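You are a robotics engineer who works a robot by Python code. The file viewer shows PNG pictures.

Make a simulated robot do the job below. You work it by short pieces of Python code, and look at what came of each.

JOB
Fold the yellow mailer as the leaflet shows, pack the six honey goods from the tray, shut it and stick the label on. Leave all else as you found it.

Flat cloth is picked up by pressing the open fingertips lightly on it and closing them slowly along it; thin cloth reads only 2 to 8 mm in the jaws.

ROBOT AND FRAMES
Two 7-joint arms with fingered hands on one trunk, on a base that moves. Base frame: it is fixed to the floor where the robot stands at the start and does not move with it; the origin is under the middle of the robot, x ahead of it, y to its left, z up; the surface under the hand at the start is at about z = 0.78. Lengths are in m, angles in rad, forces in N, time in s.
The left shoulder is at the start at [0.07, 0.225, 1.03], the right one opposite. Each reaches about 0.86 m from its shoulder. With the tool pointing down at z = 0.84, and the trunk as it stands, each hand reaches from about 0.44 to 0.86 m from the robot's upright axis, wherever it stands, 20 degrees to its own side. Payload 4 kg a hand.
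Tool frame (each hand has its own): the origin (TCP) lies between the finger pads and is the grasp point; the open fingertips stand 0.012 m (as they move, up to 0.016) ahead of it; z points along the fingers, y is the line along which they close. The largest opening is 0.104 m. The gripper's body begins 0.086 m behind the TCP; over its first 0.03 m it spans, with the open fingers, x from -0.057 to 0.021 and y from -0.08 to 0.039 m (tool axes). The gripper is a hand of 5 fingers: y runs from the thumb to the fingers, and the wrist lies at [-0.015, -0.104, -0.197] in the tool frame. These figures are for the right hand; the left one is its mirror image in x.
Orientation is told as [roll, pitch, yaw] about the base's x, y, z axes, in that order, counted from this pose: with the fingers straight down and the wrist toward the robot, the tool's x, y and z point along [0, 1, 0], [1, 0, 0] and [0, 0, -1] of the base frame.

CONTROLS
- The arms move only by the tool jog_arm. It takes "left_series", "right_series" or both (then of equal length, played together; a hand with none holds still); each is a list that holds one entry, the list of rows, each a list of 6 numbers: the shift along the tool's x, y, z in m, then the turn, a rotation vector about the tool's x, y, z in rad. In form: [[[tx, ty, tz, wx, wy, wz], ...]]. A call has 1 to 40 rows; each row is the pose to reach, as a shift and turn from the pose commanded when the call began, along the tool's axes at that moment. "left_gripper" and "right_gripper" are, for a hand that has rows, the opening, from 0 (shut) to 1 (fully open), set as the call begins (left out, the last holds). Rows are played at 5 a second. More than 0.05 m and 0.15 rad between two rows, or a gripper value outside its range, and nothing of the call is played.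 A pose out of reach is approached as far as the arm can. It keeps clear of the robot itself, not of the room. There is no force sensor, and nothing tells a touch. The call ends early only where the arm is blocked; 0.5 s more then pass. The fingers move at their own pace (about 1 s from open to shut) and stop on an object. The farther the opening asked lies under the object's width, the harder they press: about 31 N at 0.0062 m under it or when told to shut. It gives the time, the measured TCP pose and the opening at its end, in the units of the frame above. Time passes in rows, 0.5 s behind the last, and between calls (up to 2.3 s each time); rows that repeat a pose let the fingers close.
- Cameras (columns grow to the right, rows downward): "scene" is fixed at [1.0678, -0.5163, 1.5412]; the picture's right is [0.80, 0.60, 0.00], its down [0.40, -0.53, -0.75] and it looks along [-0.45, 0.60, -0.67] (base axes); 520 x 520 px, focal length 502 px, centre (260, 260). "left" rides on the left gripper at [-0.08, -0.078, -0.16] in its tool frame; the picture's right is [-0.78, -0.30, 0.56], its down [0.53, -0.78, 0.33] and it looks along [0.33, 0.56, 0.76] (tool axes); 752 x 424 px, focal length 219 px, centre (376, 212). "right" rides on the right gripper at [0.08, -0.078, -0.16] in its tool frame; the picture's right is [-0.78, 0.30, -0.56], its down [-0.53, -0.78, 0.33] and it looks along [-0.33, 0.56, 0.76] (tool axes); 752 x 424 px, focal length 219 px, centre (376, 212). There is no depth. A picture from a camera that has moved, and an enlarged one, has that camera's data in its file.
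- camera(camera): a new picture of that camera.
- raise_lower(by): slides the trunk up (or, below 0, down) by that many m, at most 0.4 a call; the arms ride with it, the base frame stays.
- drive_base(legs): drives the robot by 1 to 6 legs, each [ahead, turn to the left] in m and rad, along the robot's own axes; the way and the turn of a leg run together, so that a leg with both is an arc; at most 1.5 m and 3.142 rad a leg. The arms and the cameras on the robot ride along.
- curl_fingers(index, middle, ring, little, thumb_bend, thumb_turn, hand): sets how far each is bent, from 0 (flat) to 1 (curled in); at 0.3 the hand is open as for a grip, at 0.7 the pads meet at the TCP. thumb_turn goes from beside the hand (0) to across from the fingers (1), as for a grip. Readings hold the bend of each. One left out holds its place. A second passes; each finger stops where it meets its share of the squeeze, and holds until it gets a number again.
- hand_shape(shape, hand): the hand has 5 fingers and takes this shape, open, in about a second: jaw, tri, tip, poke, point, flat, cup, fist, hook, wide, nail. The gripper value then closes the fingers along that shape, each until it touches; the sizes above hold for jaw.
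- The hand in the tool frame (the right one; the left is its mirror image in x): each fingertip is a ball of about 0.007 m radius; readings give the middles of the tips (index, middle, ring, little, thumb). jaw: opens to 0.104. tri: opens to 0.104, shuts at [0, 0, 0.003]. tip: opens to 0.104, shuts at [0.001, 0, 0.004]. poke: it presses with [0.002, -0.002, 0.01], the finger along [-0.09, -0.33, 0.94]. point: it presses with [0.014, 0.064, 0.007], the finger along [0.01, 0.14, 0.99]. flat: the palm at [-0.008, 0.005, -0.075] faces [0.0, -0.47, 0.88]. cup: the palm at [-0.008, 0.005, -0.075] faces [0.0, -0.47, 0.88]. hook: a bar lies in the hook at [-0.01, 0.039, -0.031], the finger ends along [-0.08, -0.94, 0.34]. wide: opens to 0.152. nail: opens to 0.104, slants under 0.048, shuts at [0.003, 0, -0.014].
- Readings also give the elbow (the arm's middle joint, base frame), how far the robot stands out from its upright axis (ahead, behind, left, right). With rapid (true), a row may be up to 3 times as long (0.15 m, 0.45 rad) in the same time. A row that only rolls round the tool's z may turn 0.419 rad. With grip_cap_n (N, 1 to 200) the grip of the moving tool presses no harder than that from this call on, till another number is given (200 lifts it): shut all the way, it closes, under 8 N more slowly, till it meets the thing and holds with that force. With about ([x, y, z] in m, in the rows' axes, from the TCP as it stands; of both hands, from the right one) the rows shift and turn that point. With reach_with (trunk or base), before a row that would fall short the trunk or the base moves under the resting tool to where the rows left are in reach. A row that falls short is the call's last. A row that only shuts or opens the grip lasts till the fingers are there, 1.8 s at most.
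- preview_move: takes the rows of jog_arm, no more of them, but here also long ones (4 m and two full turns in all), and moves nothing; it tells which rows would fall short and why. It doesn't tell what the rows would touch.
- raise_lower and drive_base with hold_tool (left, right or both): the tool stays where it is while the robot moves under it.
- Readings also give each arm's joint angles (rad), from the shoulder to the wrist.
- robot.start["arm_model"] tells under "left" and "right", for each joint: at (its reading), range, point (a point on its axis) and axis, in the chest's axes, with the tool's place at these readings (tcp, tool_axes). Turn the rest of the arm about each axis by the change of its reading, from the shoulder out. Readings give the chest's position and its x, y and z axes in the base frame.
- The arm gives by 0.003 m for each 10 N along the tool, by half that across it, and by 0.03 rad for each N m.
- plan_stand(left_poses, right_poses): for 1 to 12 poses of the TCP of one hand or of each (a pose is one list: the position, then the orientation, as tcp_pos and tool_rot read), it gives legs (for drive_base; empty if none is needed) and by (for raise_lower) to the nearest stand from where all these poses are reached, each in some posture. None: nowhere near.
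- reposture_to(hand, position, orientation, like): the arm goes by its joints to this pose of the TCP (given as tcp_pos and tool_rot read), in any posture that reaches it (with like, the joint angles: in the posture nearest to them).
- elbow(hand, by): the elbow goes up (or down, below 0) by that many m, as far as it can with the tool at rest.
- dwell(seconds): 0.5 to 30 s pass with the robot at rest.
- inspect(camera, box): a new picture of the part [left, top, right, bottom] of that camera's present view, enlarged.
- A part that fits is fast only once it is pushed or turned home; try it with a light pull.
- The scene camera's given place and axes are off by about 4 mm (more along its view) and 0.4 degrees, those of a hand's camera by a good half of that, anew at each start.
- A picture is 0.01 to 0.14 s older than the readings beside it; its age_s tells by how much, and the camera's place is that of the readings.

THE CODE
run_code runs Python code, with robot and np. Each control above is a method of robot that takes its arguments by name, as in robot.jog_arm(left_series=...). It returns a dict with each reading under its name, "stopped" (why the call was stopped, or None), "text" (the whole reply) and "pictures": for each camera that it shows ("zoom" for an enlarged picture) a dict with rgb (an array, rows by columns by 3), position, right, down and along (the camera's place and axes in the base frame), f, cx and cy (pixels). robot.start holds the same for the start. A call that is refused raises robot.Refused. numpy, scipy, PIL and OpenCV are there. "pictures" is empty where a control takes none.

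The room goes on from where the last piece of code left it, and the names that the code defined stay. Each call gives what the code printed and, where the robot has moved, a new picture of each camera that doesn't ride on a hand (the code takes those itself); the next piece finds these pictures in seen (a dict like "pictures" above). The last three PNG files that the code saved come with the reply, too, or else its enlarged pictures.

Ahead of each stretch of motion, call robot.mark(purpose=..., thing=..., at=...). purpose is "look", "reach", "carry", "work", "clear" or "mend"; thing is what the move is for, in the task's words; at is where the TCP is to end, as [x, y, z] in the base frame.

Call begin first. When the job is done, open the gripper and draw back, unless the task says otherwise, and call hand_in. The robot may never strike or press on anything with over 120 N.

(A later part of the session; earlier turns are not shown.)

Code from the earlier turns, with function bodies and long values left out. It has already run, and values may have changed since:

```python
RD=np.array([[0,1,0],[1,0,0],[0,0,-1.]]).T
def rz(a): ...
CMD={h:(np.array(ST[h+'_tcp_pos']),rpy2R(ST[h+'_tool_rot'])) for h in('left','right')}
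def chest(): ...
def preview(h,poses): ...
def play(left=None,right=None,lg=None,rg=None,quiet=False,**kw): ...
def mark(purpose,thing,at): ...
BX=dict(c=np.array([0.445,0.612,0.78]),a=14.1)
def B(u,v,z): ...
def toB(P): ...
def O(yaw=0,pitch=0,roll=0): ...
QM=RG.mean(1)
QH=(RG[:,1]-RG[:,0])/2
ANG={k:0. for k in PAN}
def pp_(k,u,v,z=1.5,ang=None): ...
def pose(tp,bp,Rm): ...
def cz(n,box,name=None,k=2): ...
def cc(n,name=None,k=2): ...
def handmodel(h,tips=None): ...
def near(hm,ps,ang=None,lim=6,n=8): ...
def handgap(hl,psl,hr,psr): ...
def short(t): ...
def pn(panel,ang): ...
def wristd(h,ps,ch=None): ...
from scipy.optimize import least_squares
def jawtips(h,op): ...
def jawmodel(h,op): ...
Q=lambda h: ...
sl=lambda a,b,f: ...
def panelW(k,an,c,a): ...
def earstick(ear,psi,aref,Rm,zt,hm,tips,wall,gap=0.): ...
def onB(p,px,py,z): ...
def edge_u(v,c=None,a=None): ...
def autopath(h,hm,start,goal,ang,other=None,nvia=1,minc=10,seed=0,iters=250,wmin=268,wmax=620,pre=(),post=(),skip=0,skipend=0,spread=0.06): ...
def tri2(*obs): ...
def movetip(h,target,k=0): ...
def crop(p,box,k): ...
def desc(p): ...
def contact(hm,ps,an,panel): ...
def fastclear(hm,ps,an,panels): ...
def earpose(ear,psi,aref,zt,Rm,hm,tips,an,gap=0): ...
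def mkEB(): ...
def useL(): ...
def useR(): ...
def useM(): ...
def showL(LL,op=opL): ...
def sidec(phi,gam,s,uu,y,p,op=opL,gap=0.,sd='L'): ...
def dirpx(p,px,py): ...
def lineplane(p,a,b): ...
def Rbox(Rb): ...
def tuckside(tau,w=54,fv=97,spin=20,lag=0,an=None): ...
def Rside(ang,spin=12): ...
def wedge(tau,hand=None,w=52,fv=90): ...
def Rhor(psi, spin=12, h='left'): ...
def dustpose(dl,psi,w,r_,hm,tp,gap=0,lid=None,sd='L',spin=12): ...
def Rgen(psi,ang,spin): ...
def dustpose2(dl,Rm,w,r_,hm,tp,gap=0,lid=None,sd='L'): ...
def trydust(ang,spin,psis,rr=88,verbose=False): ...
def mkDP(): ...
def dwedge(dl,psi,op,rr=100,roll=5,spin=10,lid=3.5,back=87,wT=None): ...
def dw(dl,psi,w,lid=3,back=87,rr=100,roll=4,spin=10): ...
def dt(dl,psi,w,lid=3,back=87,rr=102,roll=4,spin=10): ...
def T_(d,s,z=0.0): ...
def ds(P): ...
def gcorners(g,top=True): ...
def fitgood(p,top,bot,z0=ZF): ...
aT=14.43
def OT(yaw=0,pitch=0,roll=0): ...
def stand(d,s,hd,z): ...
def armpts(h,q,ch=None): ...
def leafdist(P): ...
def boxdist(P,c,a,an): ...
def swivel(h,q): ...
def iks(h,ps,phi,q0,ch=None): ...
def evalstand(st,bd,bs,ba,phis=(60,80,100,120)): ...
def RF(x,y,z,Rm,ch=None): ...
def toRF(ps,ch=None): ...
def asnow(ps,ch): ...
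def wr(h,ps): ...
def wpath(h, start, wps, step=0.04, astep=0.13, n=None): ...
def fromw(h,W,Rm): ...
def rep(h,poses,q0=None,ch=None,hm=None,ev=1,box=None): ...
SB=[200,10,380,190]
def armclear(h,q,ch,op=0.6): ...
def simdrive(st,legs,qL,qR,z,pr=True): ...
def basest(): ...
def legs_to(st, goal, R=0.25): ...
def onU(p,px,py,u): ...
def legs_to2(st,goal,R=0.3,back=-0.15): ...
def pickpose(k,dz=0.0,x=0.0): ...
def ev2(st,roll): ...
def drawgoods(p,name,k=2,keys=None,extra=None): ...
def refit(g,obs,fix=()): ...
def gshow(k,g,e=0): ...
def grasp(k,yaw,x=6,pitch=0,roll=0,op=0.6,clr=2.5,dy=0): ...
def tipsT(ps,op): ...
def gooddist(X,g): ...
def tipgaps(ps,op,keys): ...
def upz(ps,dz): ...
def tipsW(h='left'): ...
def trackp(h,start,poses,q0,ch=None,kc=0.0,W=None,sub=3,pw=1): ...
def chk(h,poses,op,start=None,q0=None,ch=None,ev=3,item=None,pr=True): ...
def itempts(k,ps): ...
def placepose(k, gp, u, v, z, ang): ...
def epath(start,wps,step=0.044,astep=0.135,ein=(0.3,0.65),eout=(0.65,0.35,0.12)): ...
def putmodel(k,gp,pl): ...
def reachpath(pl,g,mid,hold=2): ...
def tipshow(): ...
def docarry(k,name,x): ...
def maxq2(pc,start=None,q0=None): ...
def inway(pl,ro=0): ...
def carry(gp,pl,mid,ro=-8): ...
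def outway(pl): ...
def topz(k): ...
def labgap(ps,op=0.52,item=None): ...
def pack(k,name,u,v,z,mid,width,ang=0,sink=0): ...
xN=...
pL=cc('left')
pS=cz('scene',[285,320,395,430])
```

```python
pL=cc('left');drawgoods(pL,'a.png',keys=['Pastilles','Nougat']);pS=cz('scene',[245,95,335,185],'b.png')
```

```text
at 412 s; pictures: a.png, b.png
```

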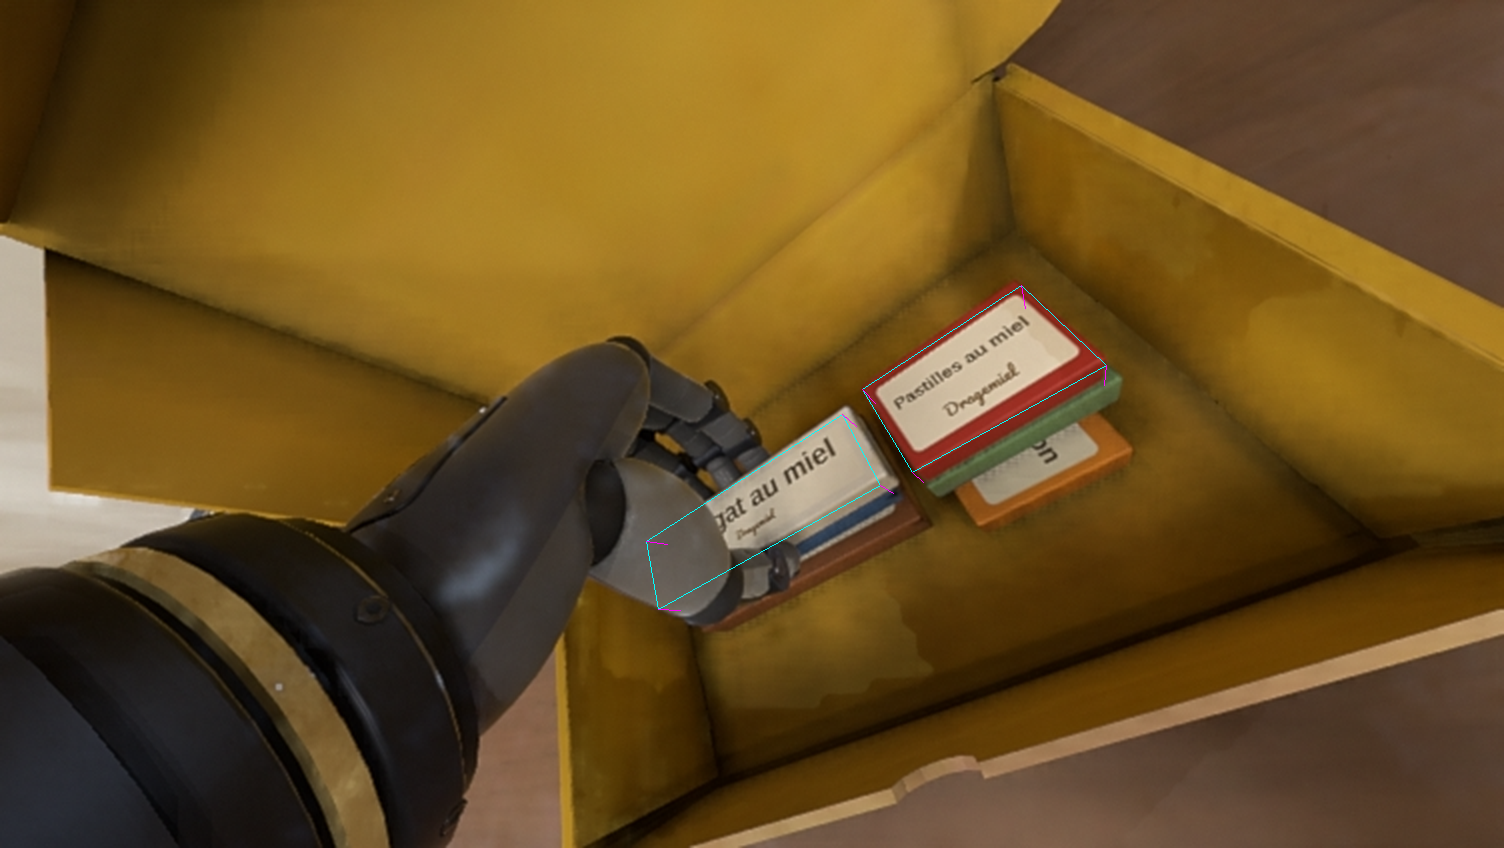

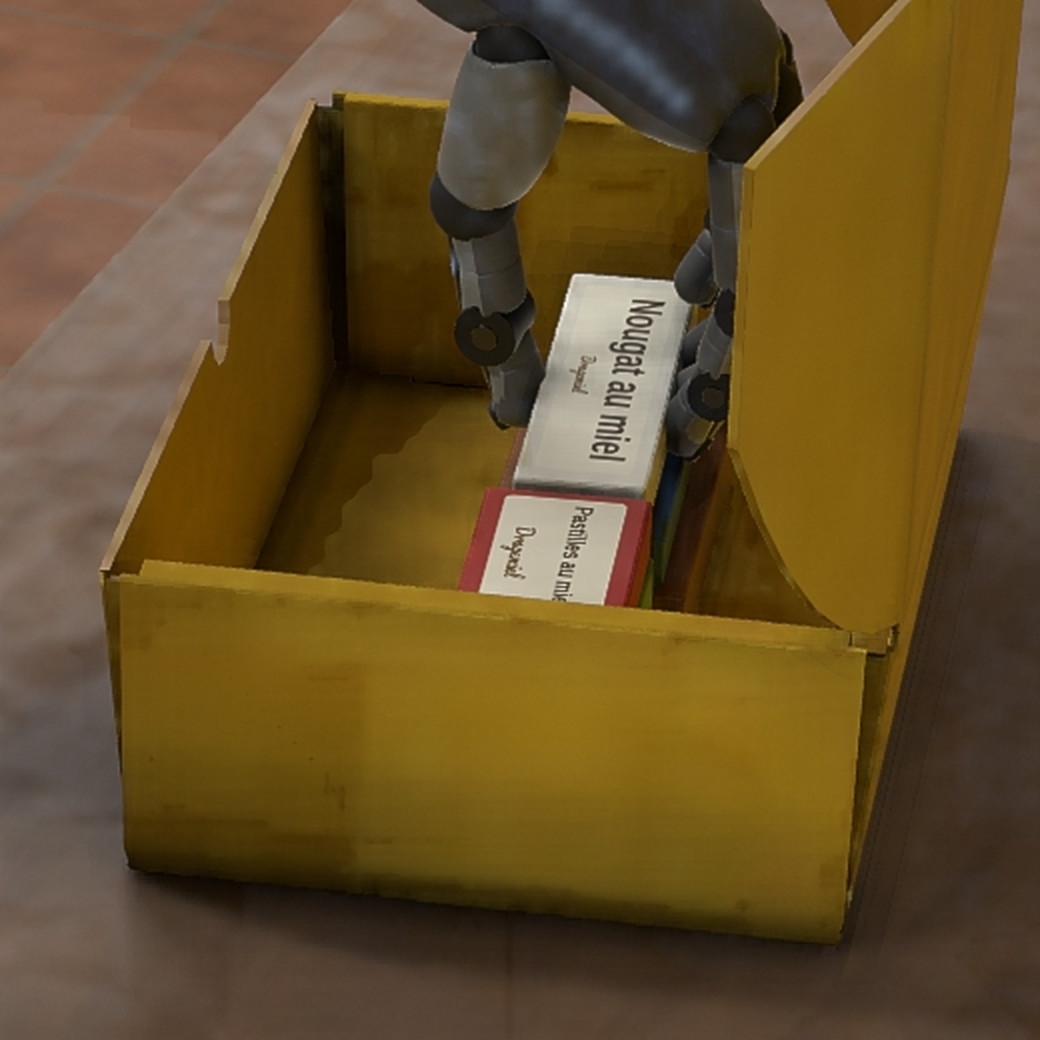

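View /workdir/runs/start0/leaflet.png

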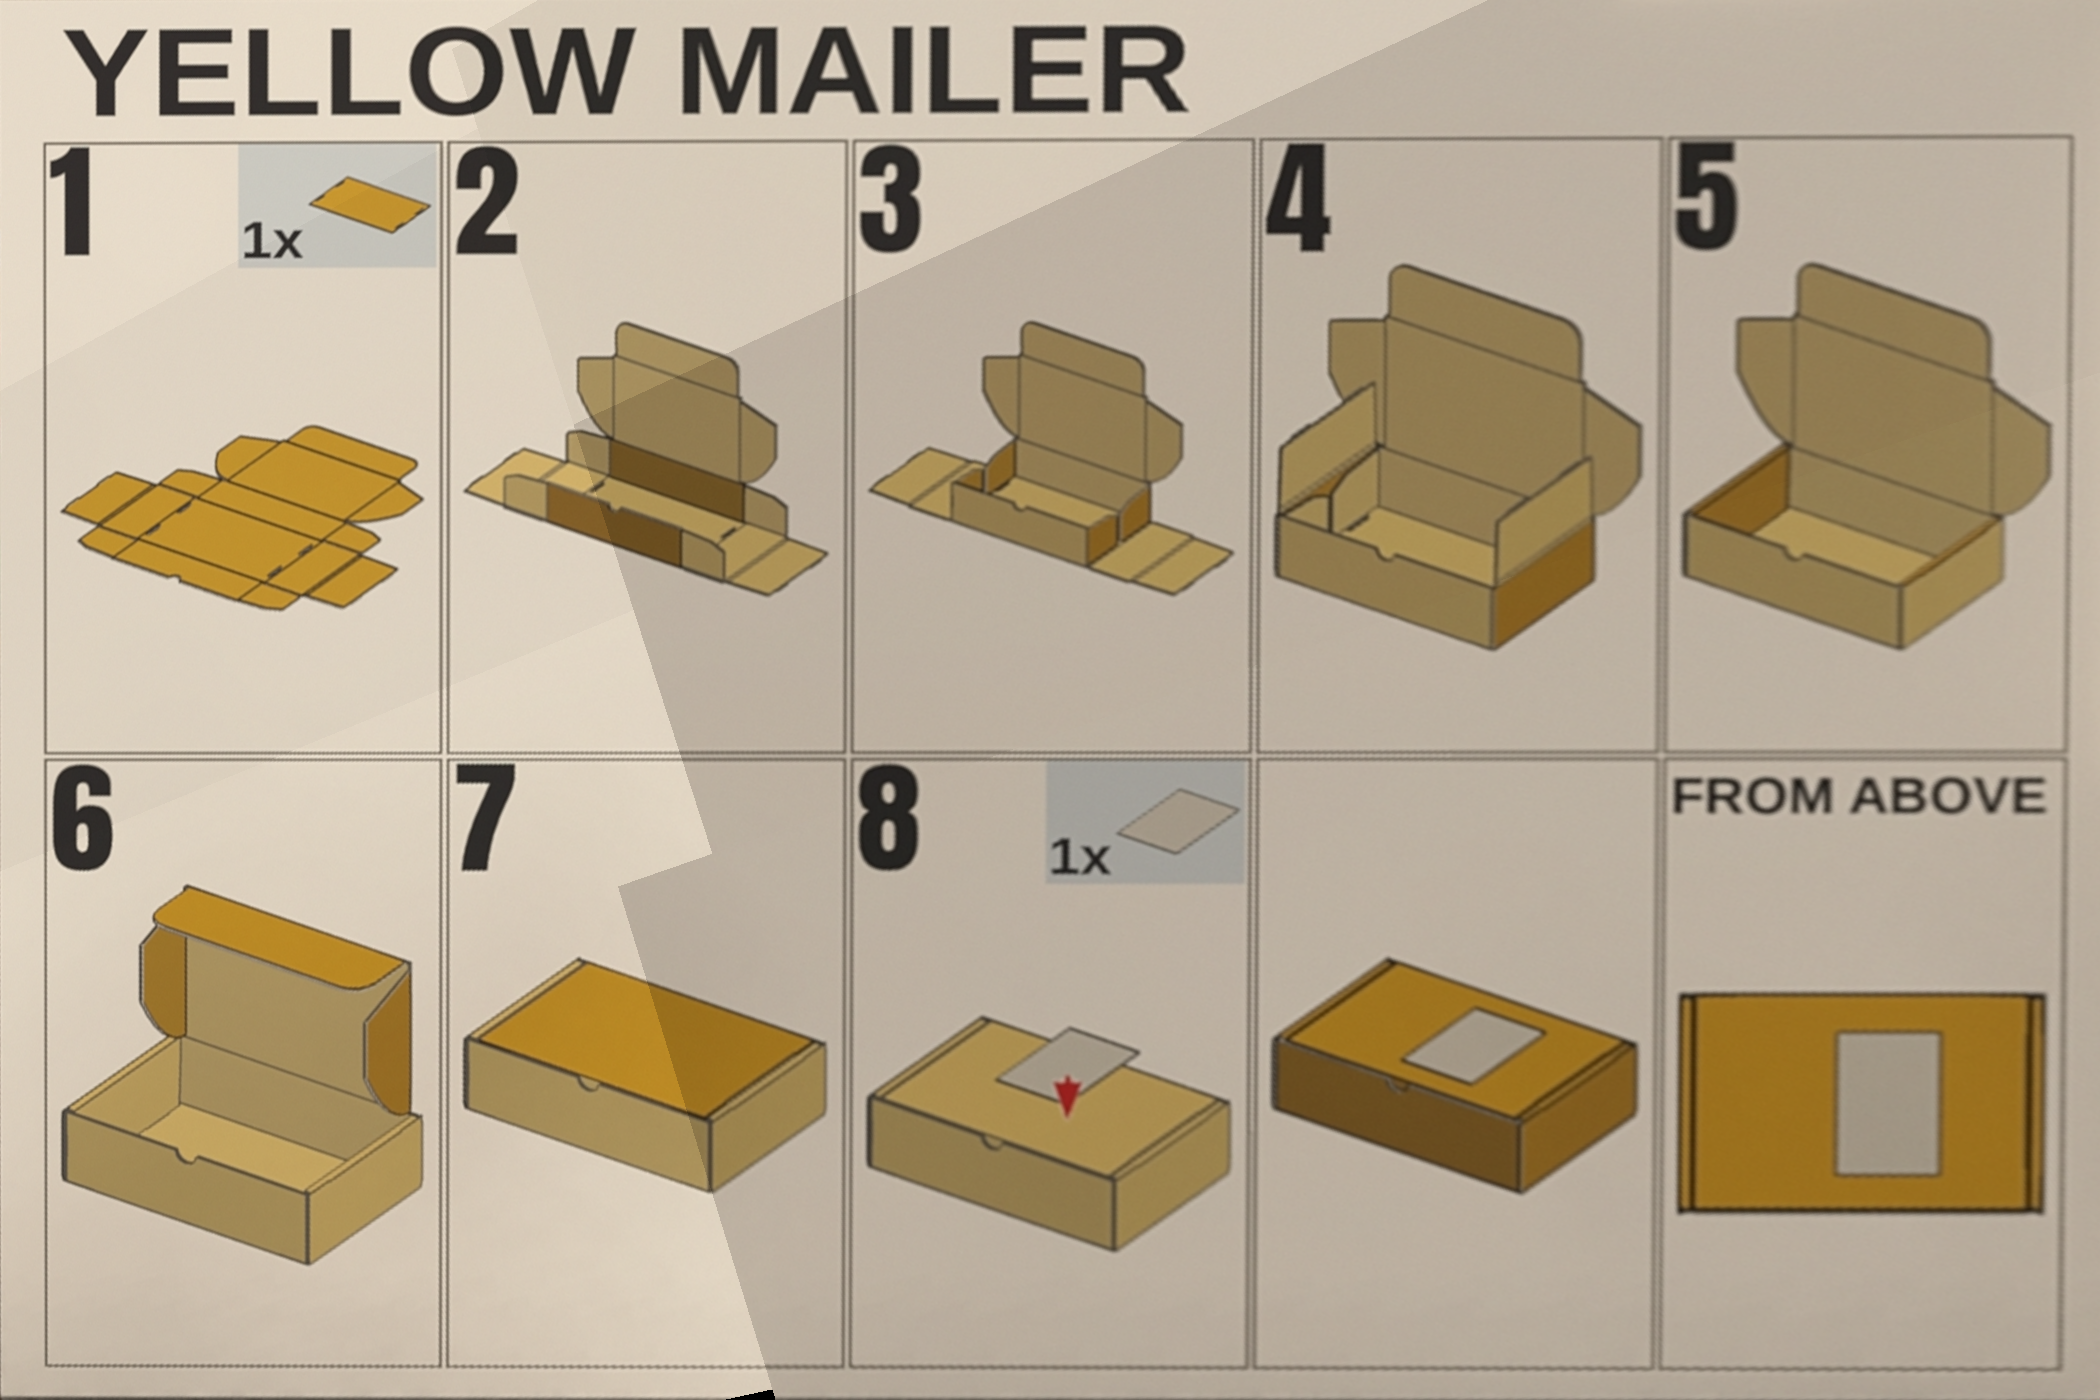

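```python
def lidan(th,b=None,**k):
    b=(85.7+3.3*min(max(th,0),10)/10) if b is None else b
    return dict(ANG,back=b,lid=th+90-b,**k)
def Apinch(th,dl,r_=130,w=35,beta=42,mis=0,back=0,b=None):
    an=lidan(th,b,dustL=dl);an2=dict(an,dustL=dl-mis)
    er=pp_('dustL',1,0,0,an2)-pp_('dustL',0,0,0,an2);ew=pp_('dustL',0,1,0,an2)-pp_('dustL',0,0,0,an2);n=pn('dustL',an2)
    z=-(ew*np.cos(np.radians(beta))+er*np.sin(np.radians(beta)));Rm=Rbox(np.stack([np.cross(n,z),n,z],1))
    return pose([0,0,3+back],pp_('dustL',163.8+r_,123.4+w,1.5,an),Rm),an
tR0=jawtips('right',0.03);HR0=jawmodel('right',0.03);tL0=jawtips('left',0.03);HL0=jawmodel('left',0.03)
def Bflap(th,dr,yaw,pitch=-48,r_=108,w=53,gap=0,b=None):
    an=lidan(th,b,dustR=dr);return pose(tR0[0],pp_('dustR',163.8+r_,-123.4-w,-7-gap,an),O(yaw,pitch)),an
def Blid(th,r_=140,v=-55,gap=0,yaw=80,pitch=-10,b=None):
    an=lidan(th,b);return pose(tR0[0],pp_('lid',163.8+r_,v,-7-gap,an),O(yaw,pitch)),an
def Atuck(th,tau,w=45,v=30,gap=0,pitch=-50,yaw=0,b=None):
    an=lidan(th,b,tuck=tau);return pose(tL0[1],pp_('tuck',332.6+w,v,-7-gap,an),O(yaw,pitch)),an
def trimodel(h,op):
    t=jawtips(h,op);t[2:4]=jawtips(h,1.0)[2:4];return handmodel(h,t)
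HT35=trimodel('left',0.35);HT0=trimodel('left',0.03)
for nm,(p,an),hm_ in [('A pre',Apinch(0,86,back=65),HT35),('A in',Apinch(0,86),HT35),('A 102',Apinch(0,102,mis=5),HT0),('A th40',Apinch(40,102,mis=5),HT0),('A open',Apinch(40,102,mis=5),HT35),('A out50',Apinch(40,102,mis=5,back=50),HT35),('A out95',Apinch(40,102,mis=5,back=95),HT35),
   ('B 30',Bflap(0,30,90),HR0),('B 65',Bflap(0,65,82),HR0),('B 103',Bflap(0,103,66),HR0),('B th40',Bflap(40,103,66),HR0),('B lid40',Blid(40),HR0),('B lid66',Blid(66),HR0),('B lid90',Blid(90),HR0),
   ('A tuck55',Atuck(55,61),HL0),('A t90',Atuck(58,90),HL0),('A t110',Atuck(62,110),HL0),('A t110b',Atuck(70,106,w=32),HL0)]:
    if nm.startswith('A t') or 'lid' in nm: an=dict(an,dustL=90,dustR=90)
    print('%-9s'%nm,desc(p),toB(wr('left' if nm[0]=='A' else 'right',p)).round(),near(hm_,p,an,lim=16,n=7))
```

```text
A pre     ([8.0, 129.0, 253.0], [86.0, 0.0, -48.0]) [-155.   37.  373.] 
A in      ([56.0, 126.0, 209.0], [86.0, 0.0, -48.0]) [-107.   33.  330.] 
A 102     ([57.0, 116.0, 209.0], [97.0, -0.0, -48.0]) [-86.  -6. 330.] indexD-dustL:-0o thumbD-dustL:0i middleD-dustL:1o indexM-dustL:4o thumbP-dustL:10i middleM-dustL:13o
A th40    ([-24.0, 116.0, 155.0], [95.0, 4.0, -88.0]) [-210.   -6.  156.] middleD-dustL:-8o indexD-dustL:-7o indexM-dustL:-5o middleM-dustL:2o thumbD-dustL:8i indexP-dustL:15o middleP-dustL:15o
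A open    ([-24.0, 116.0, 155.0], [95.0, 4.0, -88.0]) [-210.   -6.  156.] 
A out50   ([-73.0, 111.0, 157.0], [95.0, 4.0, -88.0]) [-260.  -11.  158.] 
A out95   ([-118.0, 107.0, 159.0], [95.0, 4.0, -88.0]) [-305.  -15.  160.] 
B 30      ([80.0, -182.0, 181.0], [90.0, -48.0, -0.0]) [  95. -397.  235.] indexD-dustR:0o indexM-dustR:2o indexP-dustR:9o thumbD-dustR:11o middleM-dustR:14o middleD-dustR:14o
B 65      ([54.0, -162.0, 181.0], [82.0, -48.0, 0.0]) [  39. -378.  235.] indexD-dustR:0o indexM-dustR:6o middleM-dustR:9o middleD-dustR:9o thumbD-dustR:14o
B 103     ([42.0, -129.0, 181.0], [66.0, -48.0, 0.0]) [ -32. -333.  235.] indexD-dustR:0o middleD-dustR:3o middleM-dustR:3o indexM-dustR:8o ringD-dustR:8o ringM-dustR:8o middleP-dustR:13o
B th40    ([-19.0, -129.0, 121.0], [66.0, -48.0, 0.0]) [ -93. -333.  176.] indexD-dustR:0o middleM-dustR:1o middleD-dustR:1o indexM-dustR:6o middleP-dustR:6o ringM-dustR:7o ringD-dustR:7o
B lid40   ([10.0, -65.0, 192.0], [80.0, -10.0, -0.0]) [   1. -202.  368.] indexD-lid:-0o thumbD-lid:0o thumbP-lid:7o indexM-lid:9o middleD-lid:12o indexM-tuck:14i indexD-tuck:14i
B lid66   ([-31.0, -65.0, 144.0], [80.0, -10.0, -0.0]) [ -40. -202.  320.] thumbD-lid:-1o indexD-lid:0o middleD-lid:6o thumbP-lid:11o indexM-lid:14o
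B lid90   ([-46.0, -65.0, 87.0], [80.0, -10.0, -0.0]) [ -55. -202.  263.] thumbD-lid:-3o middleD-lid:-1o indexD-lid:-0o ringD-lid:3o thumbP-lid:12o middleM-lid:13o littleD-lid:15o
A tuck55  ([-102.0, 19.0, 158.0], [-0.0, -50.0, 0.0]) [-320.   34.  205.] thumbD-tuck:-6o middleD-tuck:0o indexD-tuck:1o ringD-tuck:4o thumbP-tuck:8o littleD-tuck:16o
A t90     ([-94.0, 19.0, 129.0], [-0.0, -50.0, 0.0]) [-311.   34.  176.] middleD-tuck:-0o indexD-tuck:1o ringD-tuck:4o thumbD-tuck:4o middleM-tuck:10o ringM-tuck:14o littleD-tuck:16o
A t110    ([-83.0, 19.0, 109.0], [-0.0, -50.0, 0.0]) [-301.   34.  156.] middleD-tuck:0o indexD-tuck:1o ringD-tuck:3o middleM-tuck:4o ringM-tuck:6o thumbD-tuck:11o indexM-tuck:12o
A t110b   ([-89.0, 19.0, 100.0], [-0.0, -50.0, 0.0]) [-306.   34.  147.] middleD-tuck:0o indexD-tuck:1o middleM-tuck:2o ringD-tuck:3o ringM-tuck:5o thumbD-front:5o middleM-lid:7i
at 412 s; pictures: none, as the robot has not moved
```

```python
def standB(u,v,z,dh=0):
    p=B(u,v,0);return (np.r_[p[:2],z],rz(BX['a']+dh))
def evalseq(h,start,q0,wps,names,ch):
    q=np.array(q0);prev=start;o=[]
    for p,nm in zip(wps,names):
        pp=wpath(h,prev,[p],0.04,0.13);tr=trackp(h,prev,pp,q,ch,kc=0.03,sub=2);q=tr[-1][0];prev=p
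        e=max(x[1] for x in tr)*1000;mg=min((QH-np.abs(x[0]-QM)).min() for x in tr);c=armclear(h,q,ch,0.3);A,r,_=armpts(h,q,ch)
        print('  %-7s'%nm,q.round(2),'e%.0f m%.2f wd %.0f..%.0f sw%.0f armbox%.0f table%.0f'%(e,mg,min(wristd(h,x,ch) for x in pp),max(wristd(h,x,ch) for x in pp),swivel(h,q),(boxdist(A,BX['c'],BX['a'],ANG)-r).min(),c[2]))
    return q
AW=[Apinch(0,86,back=65)[0],Apinch(0,86)[0],Apinch(0,100,mis=8)[0],Apinch(20,100,mis=8)[0],Apinch(40,100,mis=8)[0],Apinch(40,100,mis=8,back=90)[0],Atuck(55,61,gap=25)[0],Atuck(62,110)[0]]
AN=['pre','in','100','th20','th40','out','tuck','t110']
BW=[Bflap(0,30,90,gap=20)[0],Bflap(0,103,66)[0],Bflap(40,103,66)[0],Blid(40,gap=20)[0],Blid(90)[0]];BN=['hov','103','th40','lid','lid90']
qPark=np.array([-0.46,0.89,0.93,2.26,1.59,-1.62,-0.46]);Bp_=toRF(CMD['right'])
for st in [(-540,0,1.133),(-520,0,1.19)]:
    ch=standB(*st);print(st)
    evalseq('left',RF(0.32,0.40,0.93+st[2]-1.133,rz(-40)@RD,ch),qPark,AW,AN,ch)
    evalseq('right',RF(*(Bp_[0]+[0,0,st[2]-1.133]),Bp_[1],ch),Q('right'),BW,BN,ch)
```

```text
(-540, 0, 1.133)
  pre     [ 0.69 -0.13 -0.57  2.05 -0.86 -2.01  1.68] e53 m0.00 wd 247..368 sw15 armbox116 table89
  in      [ 0.61 -0.17 -0.49  1.88 -0.85 -1.92  1.78] e1 m0.00 wd 389..411 sw9 armbox101 table90
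  100     [ 0.64 -0.22 -0.51  1.78 -0.93 -1.96  1.85] e1 m0.04 wd 433..433 sw8 armbox91 table91
  th20    [ 0.37 -0.09 -0.7   2.   -1.1  -1.77  2.18] e1 m0.11 wd 380..413 sw10 armbox131 table115
  th40    [ 0.19  0.07 -0.84  1.96 -1.34 -1.61  2.69] e1 m0.31 wd 380..390 sw13 armbox102 table99
  out     [ 0.01  0.11 -0.98  2.16 -1.51 -1.7   2.65] e0 m0.31 wd 338..371 sw5 armbox186 table105
  tuck    [ 0.24  0.2  -1.12  2.41 -1.   -1.46  0.84] e0 m0.10 wd 268..333 sw20 armbox225 table154
  t110    [ 0.19  0.3  -1.1   2.22 -1.04 -1.3   1.09] e1 m0.20 wd 293..322 sw22 armbox180 table83
  hov     [ 1.12  0.48 -0.61  0.62 -0.91  1.66  1.61] e2 m0.35 wd 356..622 sw44 armbox173 table155
  103     [ 0.65  0.8  -0.58  1.64 -0.99  0.76  2.02] e2 m0.55 wd 466..590 sw57 armbox133 table125
  th40    [ 0.39  0.87 -0.53  1.8  -0.91  0.67  1.86] e0 m0.72 wd 430..453 sw62 armbox170 table95
  lid     [ 1.31  0.63 -1.09  1.54 -1.36  1.19  2.55] e1 m0.45 wd 429..488 sw68 armbox94 table191
  lid90   [ 1.06  0.78 -1.18  1.82 -1.51  0.94  2.59] e1 m0.42 wd 425..469 sw74 armbox82 table74
(-520, 0, 1.19)
  pre     [ 0.51 -0.08 -0.63  2.11 -0.87 -2.01  1.79] e23 m0.00 wd 239..352 sw13 armbox145 table122
  in      [ 0.48 -0.09 -0.57  1.92 -0.82 -1.88  1.91] e1 m0.04 wd 376..401 sw11 armbox101 table124
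  100     [ 0.51 -0.15 -0.58  1.83 -0.91 -1.93  1.98] e1 m0.07 wd 423..423 sw9 armbox91 table123
  th20    [ 0.25 -0.01 -0.76  1.98 -1.11 -1.74  2.35] e1 m0.14 wd 385..407 sw10 armbox141 table143
  th40    [ 0.11  0.12 -0.89  1.88 -1.37 -1.61  2.86] e1 m0.14 wd 390..411 sw12 armbox102 table99
  out     [-0.07  0.17 -1.02  2.05 -1.54 -1.71  2.85] e0 m0.15 wd 367..394 sw2 armbox186 table105
  tuck    [ 0.1   0.29 -1.17  2.33 -1.15 -1.36  1.02] e0 m0.18 wd 290..361 sw15 armbox238 table154
  t110    [ 0.09  0.34 -1.14  2.11 -1.19 -1.24  1.27] e1 m0.29 wd 319..351 sw19 armbox180 table83
  hov     [ 0.99  0.51 -0.63  0.68 -0.87  1.63  1.52] e2 m0.38 wd 355..617 sw48 armbox176 table155
  103     [ 0.52  0.8  -0.58  1.64 -0.92  0.73  1.85] e2 m0.58 wd 466..586 sw58 armbox133 table155
  th40    [ 0.26  0.84 -0.52  1.75 -0.84  0.67  1.66] e0 m0.76 wd 440..456 sw62 armbox170 table95
  lid     [ 1.21  0.69 -1.14  1.63 -1.4   1.08  2.53] e1 m0.47 wd 432..468 sw71 armbox94 table191
  lid90   [ 0.97  0.8  -1.24  1.83 -1.58  0.83  2.55] e0 m0.45 wd 422..453 sw76 armbox82 table74
at 412 s; pictures: none, as the robot has not moved
```

```python
AW=[Apinch(0,86,back=65)[0],Apinch(0,86)[0],Apinch(0,99,mis=10)[0],Apinch(20,99,mis=10)[0],Apinch(40,99,mis=10)[0],Apinch(40,99,mis=10,back=90)[0],Atuck(55,61,gap=25,v=-10,yaw=-10,pitch=-50)[0],Atuck(62,110,v=-10,yaw=-10)[0]]
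Ap2=RF(0.40,0.42,0.93,rz(10)@RD);qP2,e,sw=iks('left',Ap2,50,qPark);print(qP2.round(2),e)
for st in [(-550,-100,1.133),(-560,-60,1.133)]:
    ch=standB(*st);print(st,ds(ch[0]))
    evalseq('left',RF(0.40,0.42,0.93,rz(10)@RD,ch),qP2,AW,AN,ch)
    evalseq('right',RF(*(Bp_[0]+[0,0,st[2]-1.133]),Bp_[1],ch),Q('right'),BW,BN,ch)
def legs_back(st,goal,R1=0.4,R3=0.1,fin=0.0):
    def f(x):
        d,s,h=st[0],st[1],np.radians(st[2]);h1=x[0];h2=np.radians(goal[2])
        d+=R1*(np.sin(h1)-np.sin(h));s-=R1*(np.cos(h1)-np.cos(h));d+=x[1]*np.cos(h1);s+=x[1]*np.sin(h1)
        return [d+R3*(np.sin(h2)-np.sin(h1))+fin*np.cos(h2)-goal[0],s-R3*(np.cos(h2)-np.cos(h1))+fin*np.sin(h2)-goal[1]]
    x=least_squares(f,[-1.4,-0.2]).x;t1=x[0]-np.radians(st[2]);t3=np.radians(goal[2])-x[0]
    return [[float(R1*t1),float(t1)],[float(x[1]),0],[float(R3*t3),float(t3)]]+([[fin,0]] if fin else [])
goal=(*ds(standB(-550,-100,1.133)[0]),BX['a']-aT)
for R1,R3 in ((0.45,0.1),(0.4,0.15),(0.5,0.15)):
    lg=legs_back(basest(),goal,R1,R3);print(np.round(lg,2).tolist());simdrive(basest(),lg,qP2,Q('right'),1.133)
```

```text
[-0.17  0.94  0.56  2.31  0.93 -1.64  0.45] 6.7477500315552306e-09
(-550, -100, 1.133) [-0.3325  0.0403]
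  pre     [ 0.73  0.23 -0.48  2.17 -0.47 -2.01  1.78] e40 m0.00 wd 277..337 sw27 armbox124 table101
  in      [ 0.65  0.16 -0.43  1.98 -0.52 -1.94  1.83] e8 m0.00 wd 360..385 sw22 armbox101 table94
  100     [ 0.66  0.13 -0.46  1.94 -0.58 -1.97  1.86] e0 m0.03 wd 394..394 sw21 armbox96 table91
  th20    [ 0.35  0.23 -0.55  2.17 -0.79 -1.72  2.18] e1 m0.12 wd 335..372 sw22 armbox136 table123
  th40    [ 0.1   0.33 -0.65  2.12 -1.14 -1.45  2.7 ] e1 m0.30 wd 335..348 sw24 armbox104 table99
  out     [-0.12  0.4  -0.73  2.35 -1.3  -1.53  2.7 ] e0 m0.17 wd 285..325 sw17 armbox188 table106
  tuck    [ 0.29  0.63 -1.    2.51 -0.67 -1.29  1.03] e27 m0.00 wd 218..280 sw43 armbox216 table132
  t110    [ 0.21  0.66 -1.    2.35 -0.81 -1.08  1.23] e1 m0.05 wd 250..284 sw44 armbox176 table83
  hov     [ 1.08  0.36 -0.62  0.75 -0.96  1.46  1.68] e2 m0.39 wd 348..610 sw42 armbox185 table155
  103     [ 0.77  0.63 -0.75  1.65 -1.22  0.59  2.22] e2 m0.73 wd 463..580 sw54 armbox133 table113
  th40    [ 0.55  0.71 -0.76  1.82 -1.21  0.48  2.1 ] e0 m0.70 wd 425..449 sw57 armbox170 table94
  lid     [ 1.38  0.4  -1.19  1.42 -1.44  1.1   2.66] e1 m0.33 wd 429..512 sw70 armbox94 table191
  lid90   [ 1.17  0.52 -1.32  1.71 -1.65  0.88  2.79] e1 m0.22 wd 451..494 sw74 armbox82 table74
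(-560, -60, 1.133) [-0.3495  0.0779]
  pre     [ 0.74  0.1  -0.52  2.09 -0.59 -2.01  1.77] e41 m0.00 wd 275..359 sw24 armbox125 table101
  in      [ 0.67  0.04 -0.46  1.9  -0.62 -1.93  1.83] e4 m0.00 wd 382..406 sw18 armbox101 table98
  100     [ 0.69  0.01 -0.48  1.85 -0.67 -1.96  1.86] e0 m0.05 wd 416..416 sw17 armbox96 table96
  th20    [ 0.39  0.12 -0.61  2.08 -0.88 -1.73  2.18] e1 m0.13 wd 359..395 sw19 armbox136 table122
  th40    [ 0.17  0.24 -0.73  2.04 -1.19 -1.5   2.69] e1 m0.31 wd 359..369 sw21 armbox104 table99
  out     [-0.03  0.3  -0.83  2.27 -1.35 -1.58  2.67] e0 m0.25 wd 308..347 sw14 armbox188 table106
  tuck    [ 0.36  0.47 -1.07  2.49 -0.7  -1.34  0.97] e0 m0.03 wd 245..303 sw37 armbox223 table154
  t110    [ 0.29  0.53 -1.07  2.28 -0.82 -1.13  1.18] e1 m0.13 wd 274..306 sw39 armbox176 table83
  hov     [ 1.15  0.36 -0.62  0.56 -0.96  1.59  1.6 ] e3 m0.41 wd 353..626 sw41 armbox179 table155
  103     [ 0.74  0.66 -0.67  1.6  -1.13  0.69  2.12] e3 m0.63 wd 475..596 sw53 armbox133 table114
  th40    [ 0.51  0.74 -0.66  1.77 -1.09  0.58  1.99] e0 m0.75 wd 437..461 sw57 armbox170 table95
  lid     [ 1.36  0.47 -1.15  1.41 -1.4   1.15  2.58] e1 m0.42 wd 439..514 sw69 armbox94 table191
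  lid90   [ 1.14  0.61 -1.26  1.71 -1.57  0.91  2.67] e1 m0.33 wd 452..496 sw73 armbox82 table74
[[-0.67, -1.48], [-0.0, 0.0], [0.2, 2.04]]
-0.469 0.175 -106.8 min L(leaf,box,table) R(...) [ 36.  80. 115. 185. 781. 177.]
-0.469 0.175 -106.8 min L(leaf,box,table) R(...) [226. 145. 115. 945. 789. 730.]
-0.356 0.047 10.3 min L(leaf,box,table) R(...) [164.  23. 115. 137. 318. 123.]
[[-0.38, -0.95], [-0.25, 0.0], [0.23, 1.52]]
-0.446 -0.095 -76.6 min L(leaf,box,table) R(...) [ -1.  76. 115. 190. 782. 181.]
-0.505 0.153 -76.6 min L(leaf,box,table) R(...) [ 43.  83. 115. 713. 810. 689.]
-0.333 0.04 10.3 min L(leaf,box,table) R(...) [276.  27. 116. 116. 316. 121.]
[[-0.67, -1.33], [-0.05, 0.0], [0.28, 1.9]]
-0.515 0.163 -98.3 min L(leaf,box,table) R(...) [ 71.  82. 115. 181. 781. 174.]
-0.508 0.21 -98.3 min L(leaf,box,table) R(...) [231. 120. 117. 956. 823. 762.]
-0.333 0.04 10.3 min L(leaf,box,table) R(...) [217.  30. 115. 116. 316. 121.]
at 412 s; pictures: none, as the robot has not moved
```

```python
def AWs(b0,b1=42): 
    return [Apinch(0,86,back=62,beta=b0)[0],Apinch(0,86,beta=b0)[0],Apinch(0,99,mis=10,beta=b0)[0],Apinch(20,99,mis=10,beta=(b0+b1)/2)[0],Apinch(40,99,mis=10,beta=b1)[0],Apinch(40,99,mis=10,back=90,beta=b1)[0],Atuck(55,61,gap=25,v=0,yaw=-10,pitch=-50)[0],Atuck(62,110,v=0,yaw=-10)[0]]
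for st,b0 in [((-490,-60,1.26),42),((-500,-60,1.22),30),((-520,-40,1.18),25)]:
    ch=standB(*st);print(st,b0,ds(ch[0]));dz=st[2]-1.133
    evalseq('left',RF(0.40,0.42,0.93+dz,rz(10)@RD,ch),qP2,AWs(b0),AN,ch)
    evalseq('right',RF(*(Bp_[0]+[0,0,dz]),Bp_[1],ch),Q('right'),BW,BN,ch)
```

```text
(-490, -60, 1.26) 42 [-0.2806  0.0904]
  pre     [ 0.27  0.16 -0.6   2.24 -0.74 -1.95  1.96] e1 m0.06 wd 254..316 sw17 armbox160 table178
  in      [ 0.28  0.14 -0.56  2.03 -0.7  -1.78  2.06] e0 m0.14 wd 343..371 sw17 armbox101 table176
  100     [ 0.3   0.1  -0.58  1.99 -0.76 -1.82  2.08] e0 m0.19 wd 382..382 sw15 armbox96 table171
  th20    [ 0.04  0.22 -0.71  2.06 -1.04 -1.58  2.52] e1 m0.28 wd 365..373 sw15 armbox149 table147
  th40    [-0.08  0.29 -0.81  1.86 -1.41 -1.47  3.  ] e3 m0.00 wd 379..416 sw14 armbox104 table102
  out     [-0.31  0.35 -0.86  2.01 -1.57 -1.54  3.  ] e5 m0.00 wd 378..401 sw-2 armbox189 table108
  tuck    [-0.13  0.57 -1.07  2.31 -1.26 -1.02  1.33] e0 m0.00 wd 295..372 sw15 armbox235 table154
  t110    [-0.09  0.54 -1.05  2.05 -1.36 -0.94  1.58] e0 m0.33 wd 331..367 sw22 armbox176 table83
  hov     [ 0.81  0.48 -0.66  0.86 -0.87  1.45  1.46] e2 m0.40 wd 349..599 sw50 armbox186 table155
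  103     [ 0.4   0.69 -0.66  1.66 -0.96  0.6   1.72] e1 m0.74 wd 461..570 sw56 armbox133 table155
  th40    [ 0.17  0.69 -0.62  1.72 -0.9   0.58  1.5 ] e0 m0.80 wd 449..455 sw57 armbox170 table95
  lid     [ 1.17  0.61 -1.34  1.69 -1.54  0.85  2.65] e2 m0.35 wd 432..455 sw76 armbox94 table191
  lid90   [ 0.95  0.66 -1.45  1.79 -1.79  0.63  2.71] e0 m0.29 wd 432..446 sw78 armbox82 table74
(-500, -60, 1.22) 30 [-0.2905  0.0886]
  pre     [ 0.16  0.09 -0.56  2.29 -0.9  -1.72  2.  ] e1 m0.03 wd 246..301 sw10 armbox173 table176
  in      [ 0.22  0.08 -0.51  2.08 -0.85 -1.59  2.1 ] e0 m0.32 wd 330..359 sw11 armbox115 table155
  100     [ 0.24  0.03 -0.53  2.04 -0.92 -1.63  2.12] e0 m0.38 wd 370..370 sw9 armbox110 table151
  th20    [ 0.01  0.14 -0.63  2.09 -1.14 -1.47  2.48] e0 m0.42 wd 356..363 sw9 armbox134 table144
  th40    [-0.11  0.22 -0.71  1.96 -1.42 -1.39  2.94] e0 m0.06 wd 365..389 sw9 armbox104 table99
  out     [-0.32  0.3  -0.8   2.13 -1.57 -1.48  2.99] e0 m0.01 wd 347..373 sw-3 armbox188 table106
  tuck    [-0.1   0.53 -1.03  2.41 -1.12 -1.04  1.16] e0 m0.10 wd 266..341 sw17 armbox235 table154
  t110    [-0.09  0.53 -0.99  2.16 -1.23 -0.92  1.41] e1 m0.22 wd 300..336 sw22 armbox176 table83
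  hov     [ 0.85  0.5  -0.64  0.91 -0.88  1.45  1.55] e1 m0.40 wd 350..593 sw48 armbox186 table155
  103     [ 0.48  0.72 -0.67  1.71 -1.02  0.59  1.87] e1 m0.74 wd 450..563 sw57 armbox133 table155
  th40    [ 0.24  0.74 -0.63  1.8  -0.95  0.54  1.66] e0 m0.72 wd 431..442 sw58 armbox170 table95
  lid     [ 1.22  0.6  -1.27  1.68 -1.51  0.94  2.67] e2 m0.33 wd 422..458 sw74 armbox94 table191
  lid90   [ 0.99  0.67 -1.39  1.83 -1.76  0.72  2.74] e1 m0.26 wd 422..445 sw77 armbox82 table74
(-520, -40, 1.18) 25 [-0.3137  0.1047]
  pre     [ 0.27  0.07 -0.61  2.25 -0.93 -1.74  2.03] e1 m0.04 wd 248..312 sw12 armbox165 table151
  in      [ 0.32  0.05 -0.56  2.04 -0.87 -1.62  2.13] e0 m0.33 wd 340..369 sw13 armbox122 table131
  100     [ 0.34  0.01 -0.58  2.   -0.94 -1.65  2.16] e0 m0.35 wd 381..381 sw11 armbox116 table127
  th20    [ 0.14  0.1  -0.68  2.07 -1.13 -1.54  2.43] e0 m0.40 wd 360..372 sw11 armbox127 table137
  th40    [ 0.01  0.19 -0.76  2.   -1.36 -1.46  2.81] e0 m0.19 wd 365..380 sw11 armbox104 table99
  out     [-0.2   0.26 -0.87  2.18 -1.53 -1.55  2.83] e0 m0.18 wd 331..362 sw1 armbox188 table106
  tuck    [ 0.09  0.45 -1.09  2.45 -0.97 -1.19  1.01] e0 m0.06 wd 255..326 sw22 armbox235 table154
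  t110    [ 0.07  0.48 -1.06  2.22 -1.06 -1.03  1.26] e1 m0.17 wd 287..321 sw26 armbox176 table83
  hov     [ 0.96  0.49 -0.62  0.81 -0.89  1.52  1.6 ] e2 m0.41 wd 352..603 sw46 armbox183 table155
  103     [ 0.57  0.75 -0.64  1.69 -1.02  0.65  1.96] e2 m0.67 wd 454..573 sw57 armbox133 table147
  th40    [ 0.32  0.8  -0.6   1.81 -0.96  0.58  1.77] e0 m0.70 wd 427..444 sw60 armbox170 table95
  lid     [ 1.26  0.6  -1.18  1.62 -1.44  1.05  2.62] e1 m0.38 wd 423..471 sw71 armbox94 table191
  lid90   [ 1.03  0.71 -1.3   1.83 -1.65  0.82  2.68] e1 m0.32 wd 422..456 sw75 armbox82 table74
at 412 s; pictures: none, as the robot has not moved
```

```python
def AWs(b0,b1=42): 
    return [Apinch(0,86,back=58,beta=b0)[0],Apinch(0,86,beta=b0)[0],Apinch(0,99,mis=10,beta=b0)[0],Apinch(20,99,mis=10,beta=(b0+b1)/2)[0],Apinch(40,99,mis=10,beta=b1)[0],Apinch(40,99,mis=10,back=90,beta=b1)[0],Atuck(55,61,gap=25,v=10,yaw=5,pitch=-52)[0],Atuck(62,110,v=10,yaw=5,pitch=-52)[0]]
AW=AWs(25)
print(handgap(HT0,AW[4],HR0,BW[2]),handgap(HT0,AW[4],HR0,Blid(40)[0]),handgap(HT0,AW[6],HR0,Blid(55)[0]),handgap(HT0,AW[7],HR0,Blid(62)[0]))
for st in [(-545,-30,1.133)]:
    ch=standB(*st);print(st,ds(ch[0]))
    evalseq('left',RF(0.40,0.42,0.93,rz(10)@RD,ch),qP2,AW,AN,ch)
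    evalseq('right',RF(*Bp_[0],Bp_[1],ch),Q('right'),BW,BN,ch)
goal=(*ds(standB(-545,-30,1.133)[0]),BX['a']-aT)
for x,y,yw in ((0.32,0.40,-40),(0.34,0.45,0),(0.33,0.42,-15)):
    Ap2=RF(x,y,0.93,rz(yw)@RD);qP2,e,sw=iks('left',Ap2,50,qPark);print((x,y,yw),qP2.round(2),round(wristd('left',Ap2)))
    for R1,R3 in ((0.5,0.12),(0.45,0.15)):
        lg=legs_back(basest(),goal,R1,R3);print(np.round(lg,2).tolist());simdrive(basest(),lg,qP2,Q('right'),1.133)
```

```text
(186, 'wrist', 'indexD') (146, 'thumbP', 'indexD') (76, 'ringD', 'indexP') (59, 'indexM', 'indexD')
(-545, -30, 1.133) [-0.3401  0.1101]
  pre     [ 0.51  0.1  -0.65  2.19 -0.82 -1.9   2.02] e1 m0.07 wd 257..330 sw21 armbox139 table109
  in      [ 0.53  0.08 -0.61  1.99 -0.77 -1.76  2.12] e0 m0.18 wd 356..382 sw21 armbox111 table104
  100     [ 0.55  0.03 -0.63  1.94 -0.83 -1.79  2.14] e0 m0.21 wd 395..395 sw20 armbox108 table99
  th20    [ 0.35  0.12 -0.74  2.06 -1.02 -1.69  2.36] e0 m0.25 wd 364..383 sw20 armbox123 table115
  th40    [ 0.2   0.21 -0.83  2.03 -1.24 -1.59  2.69] e0 m0.31 wd 364..372 sw20 armbox104 table99
  out     [ 0.01  0.26 -0.95  2.24 -1.42 -1.68  2.66] e0 m0.27 wd 315..352 sw12 armbox188 table106
  tuck    [ 0.26  0.19 -1.14  2.36 -1.09 -1.51  0.89] e0 m0.15 wd 280..312 sw20 armbox223 table153
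  t110    [ 0.22  0.28 -1.12  2.17 -1.12 -1.37  1.14] e1 m0.24 wd 306..335 sw23 armbox178 table82
  hov     [ 1.1   0.44 -0.61  0.66 -0.92  1.6   1.63] e2 m0.41 wd 354..618 sw43 armbox178 table155
  103     [ 0.69  0.74 -0.63  1.65 -1.06  0.71  2.08] e2 m0.61 wd 465..587 sw55 armbox133 table119
  th40    [ 0.44  0.82 -0.59  1.81 -1.    0.61  1.93] e0 m0.71 wd 428..451 sw60 armbox170 table95
  lid     [ 1.33  0.56 -1.12  1.5  -1.38  1.16  2.58] e1 m0.42 wd 428..495 sw69 armbox94 table191
  lid90   [ 1.1   0.7  -1.23  1.79 -1.56  0.92  2.65] e1 m0.35 wd 432..477 sw73 armbox82 table74
(0.32, 0.4, -40) [-0.45  0.88  0.92  2.26  1.58 -1.64 -0.46] 311
[[-0.79, -1.57], [-0.0, 0.0], [0.26, 2.13]]
-0.484 0.277 -111.9 min L(leaf,box,table) R(...) [129. 122. 120. 181. 781. 174.]
-0.484 0.277 -111.9 min L(leaf,box,table) R(...) [ 364.  122.  120. 1032.  786.  743.]
-0.351 0.115 10.3 min L(leaf,box,table) R(...) [320.  65. 118. 170. 258. 123.]
[[-0.48, -1.07], [-0.25, 0.0], [0.24, 1.63]]
-0.485 -0.01 -83.0 min L(leaf,box,table) R(...) [100. 107. 118. 188. 782. 180.]
-0.516 0.24 -83.0 min L(leaf,box,table) R(...) [182.  95. 118. 793. 819. 731.]
-0.34 0.11 10.3 min L(leaf,box,table) R(...) [381.  67. 122. 160. 257. 122.]
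(0.34, 0.45, 0) [-0.49  0.85  0.96  2.32  1.18 -1.57  0.12] 292
[[-0.79, -1.57], [-0.0, 0.0], [0.26, 2.13]]
-0.484 0.277 -111.9 min L(leaf,box,table) R(...) [129. 120. 117. 181. 781. 174.]
-0.484 0.277 -111.9 min L(leaf,box,table) R(...) [ 290.  120.  117. 1032.  786.  743.]
-0.351 0.115 10.3 min L(leaf,box,table) R(...) [263.  32. 115. 170. 258. 123.]
[[-0.48, -1.07], [-0.25, 0.0], [0.24, 1.63]]
-0.485 -0.01 -83.0 min L(leaf,box,table) R(...) [ 92. 109. 115. 188. 782. 180.]
-0.516 0.24 -83.0 min L(leaf,box,table) R(...) [140.  97. 115. 793. 819. 731.]
-0.34 0.11 10.3 min L(leaf,box,table) R(...) [368.  42. 121. 160. 257. 122.]
(0.33, 0.42, -15) [-0.49  0.85  0.97  2.34  1.34 -1.57 -0.08] 288
[[-0.79, -1.57], [-0.0, 0.0], [0.26, 2.13]]
-0.484 0.277 -111.9 min L(leaf,box,table) R(...) [132. 119. 116. 181. 781. 174.]
-0.484 0.277 -111.9 min L(leaf,box,table) R(...) [ 326.  119.  116. 1032.  786.  743.]
-0.351 0.115 10.3 min L(leaf,box,table) R(...) [292.  60. 114. 170. 258. 123.]
[[-0.48, -1.07], [-0.25, 0.0], [0.24, 1.63]]
-0.485 -0.01 -83.0 min L(leaf,box,table) R(...) [100. 109. 114. 188. 782. 180.]
-0.516 0.24 -83.0 min L(leaf,box,table) R(...) [157.  97. 114. 793. 819. 731.]
-0.34 0.11 10.3 min L(leaf,box,table) R(...) [375.  60. 120. 160. 257. 122.]
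at 412 s; pictures: none, as the robot has not moved
```

```python
Ap2=RF(0.33,0.42,0.93,rz(-15)@RD)
pl=CMD['left'];pa=[pl]*2+epath(pl,outway(pl)[:3]+[(B(-22,-245,125),O(-22,0,-4)),Ap2],eout=(0.6,0.25))
q=chk('left',pa,0.45,pr=False);t=preview('left',pa);print(short(t))
if t.startswith('every'):
    mark('clear','Nougat au miel (honey goods)',Ap2[0]);r=play(left=pa,lg=0.45)
goal=(*ds(standB(-535,-35,1.133)[0]),BX['a']-aT)
lg=legs_back(basest(),goal,0.45,0.15);print(np.round(lg,2).tolist());simdrive(basest(),lg,Q('left'),Q('right'),chest()[0][2])
```

```text
n 16 worst: e0.3 wd 278..485 leaf283 armbox86 armtable133 hand19(@7) m0.14 q [-0.58  0.88  1.    2.34  1.36 -1.51 -0.07] sw54
every row is in reach
left tcp [0.4913 0.307  0.9288] rpy [  0.5  -0.1 -22.4] err mm [ 0.7 -0.2 -1.2] deg [ 0.4 -0.3  0.2] gap 0.047 q [-0.66  0.91  1.03  2.34  1.38 -1.44 -0.05]
[[-0.5, -1.11], [-0.23, 0.0], [0.25, 1.67]]
-0.487 0.009 -85.5 min L(leaf,box,table) R(...) [ 99. 117. 139. 184. 781. 177.]
-0.506 0.243 -85.5 min L(leaf,box,table) R(...) [168. 101. 144. 813. 811. 734.]
-0.329 0.107 10.3 min L(leaf,box,table) R(...) [359.  60. 139. 151. 255. 121.]
at 416 s; pictures: scene
```

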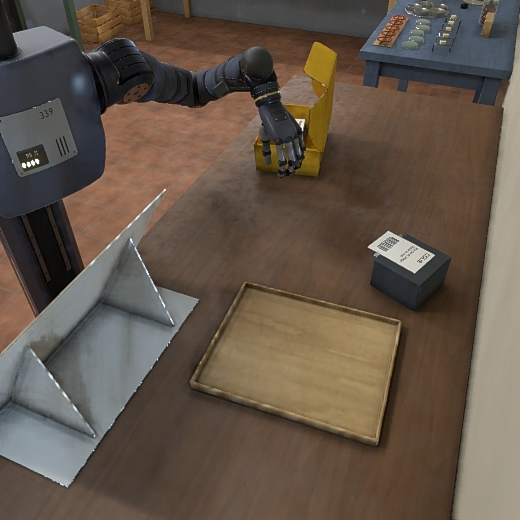

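```python
pS=cz('scene',SB,'a.png');pL=cc('left','b.png')
```

```text
at 416 s; pictures: a.png, b.png
```

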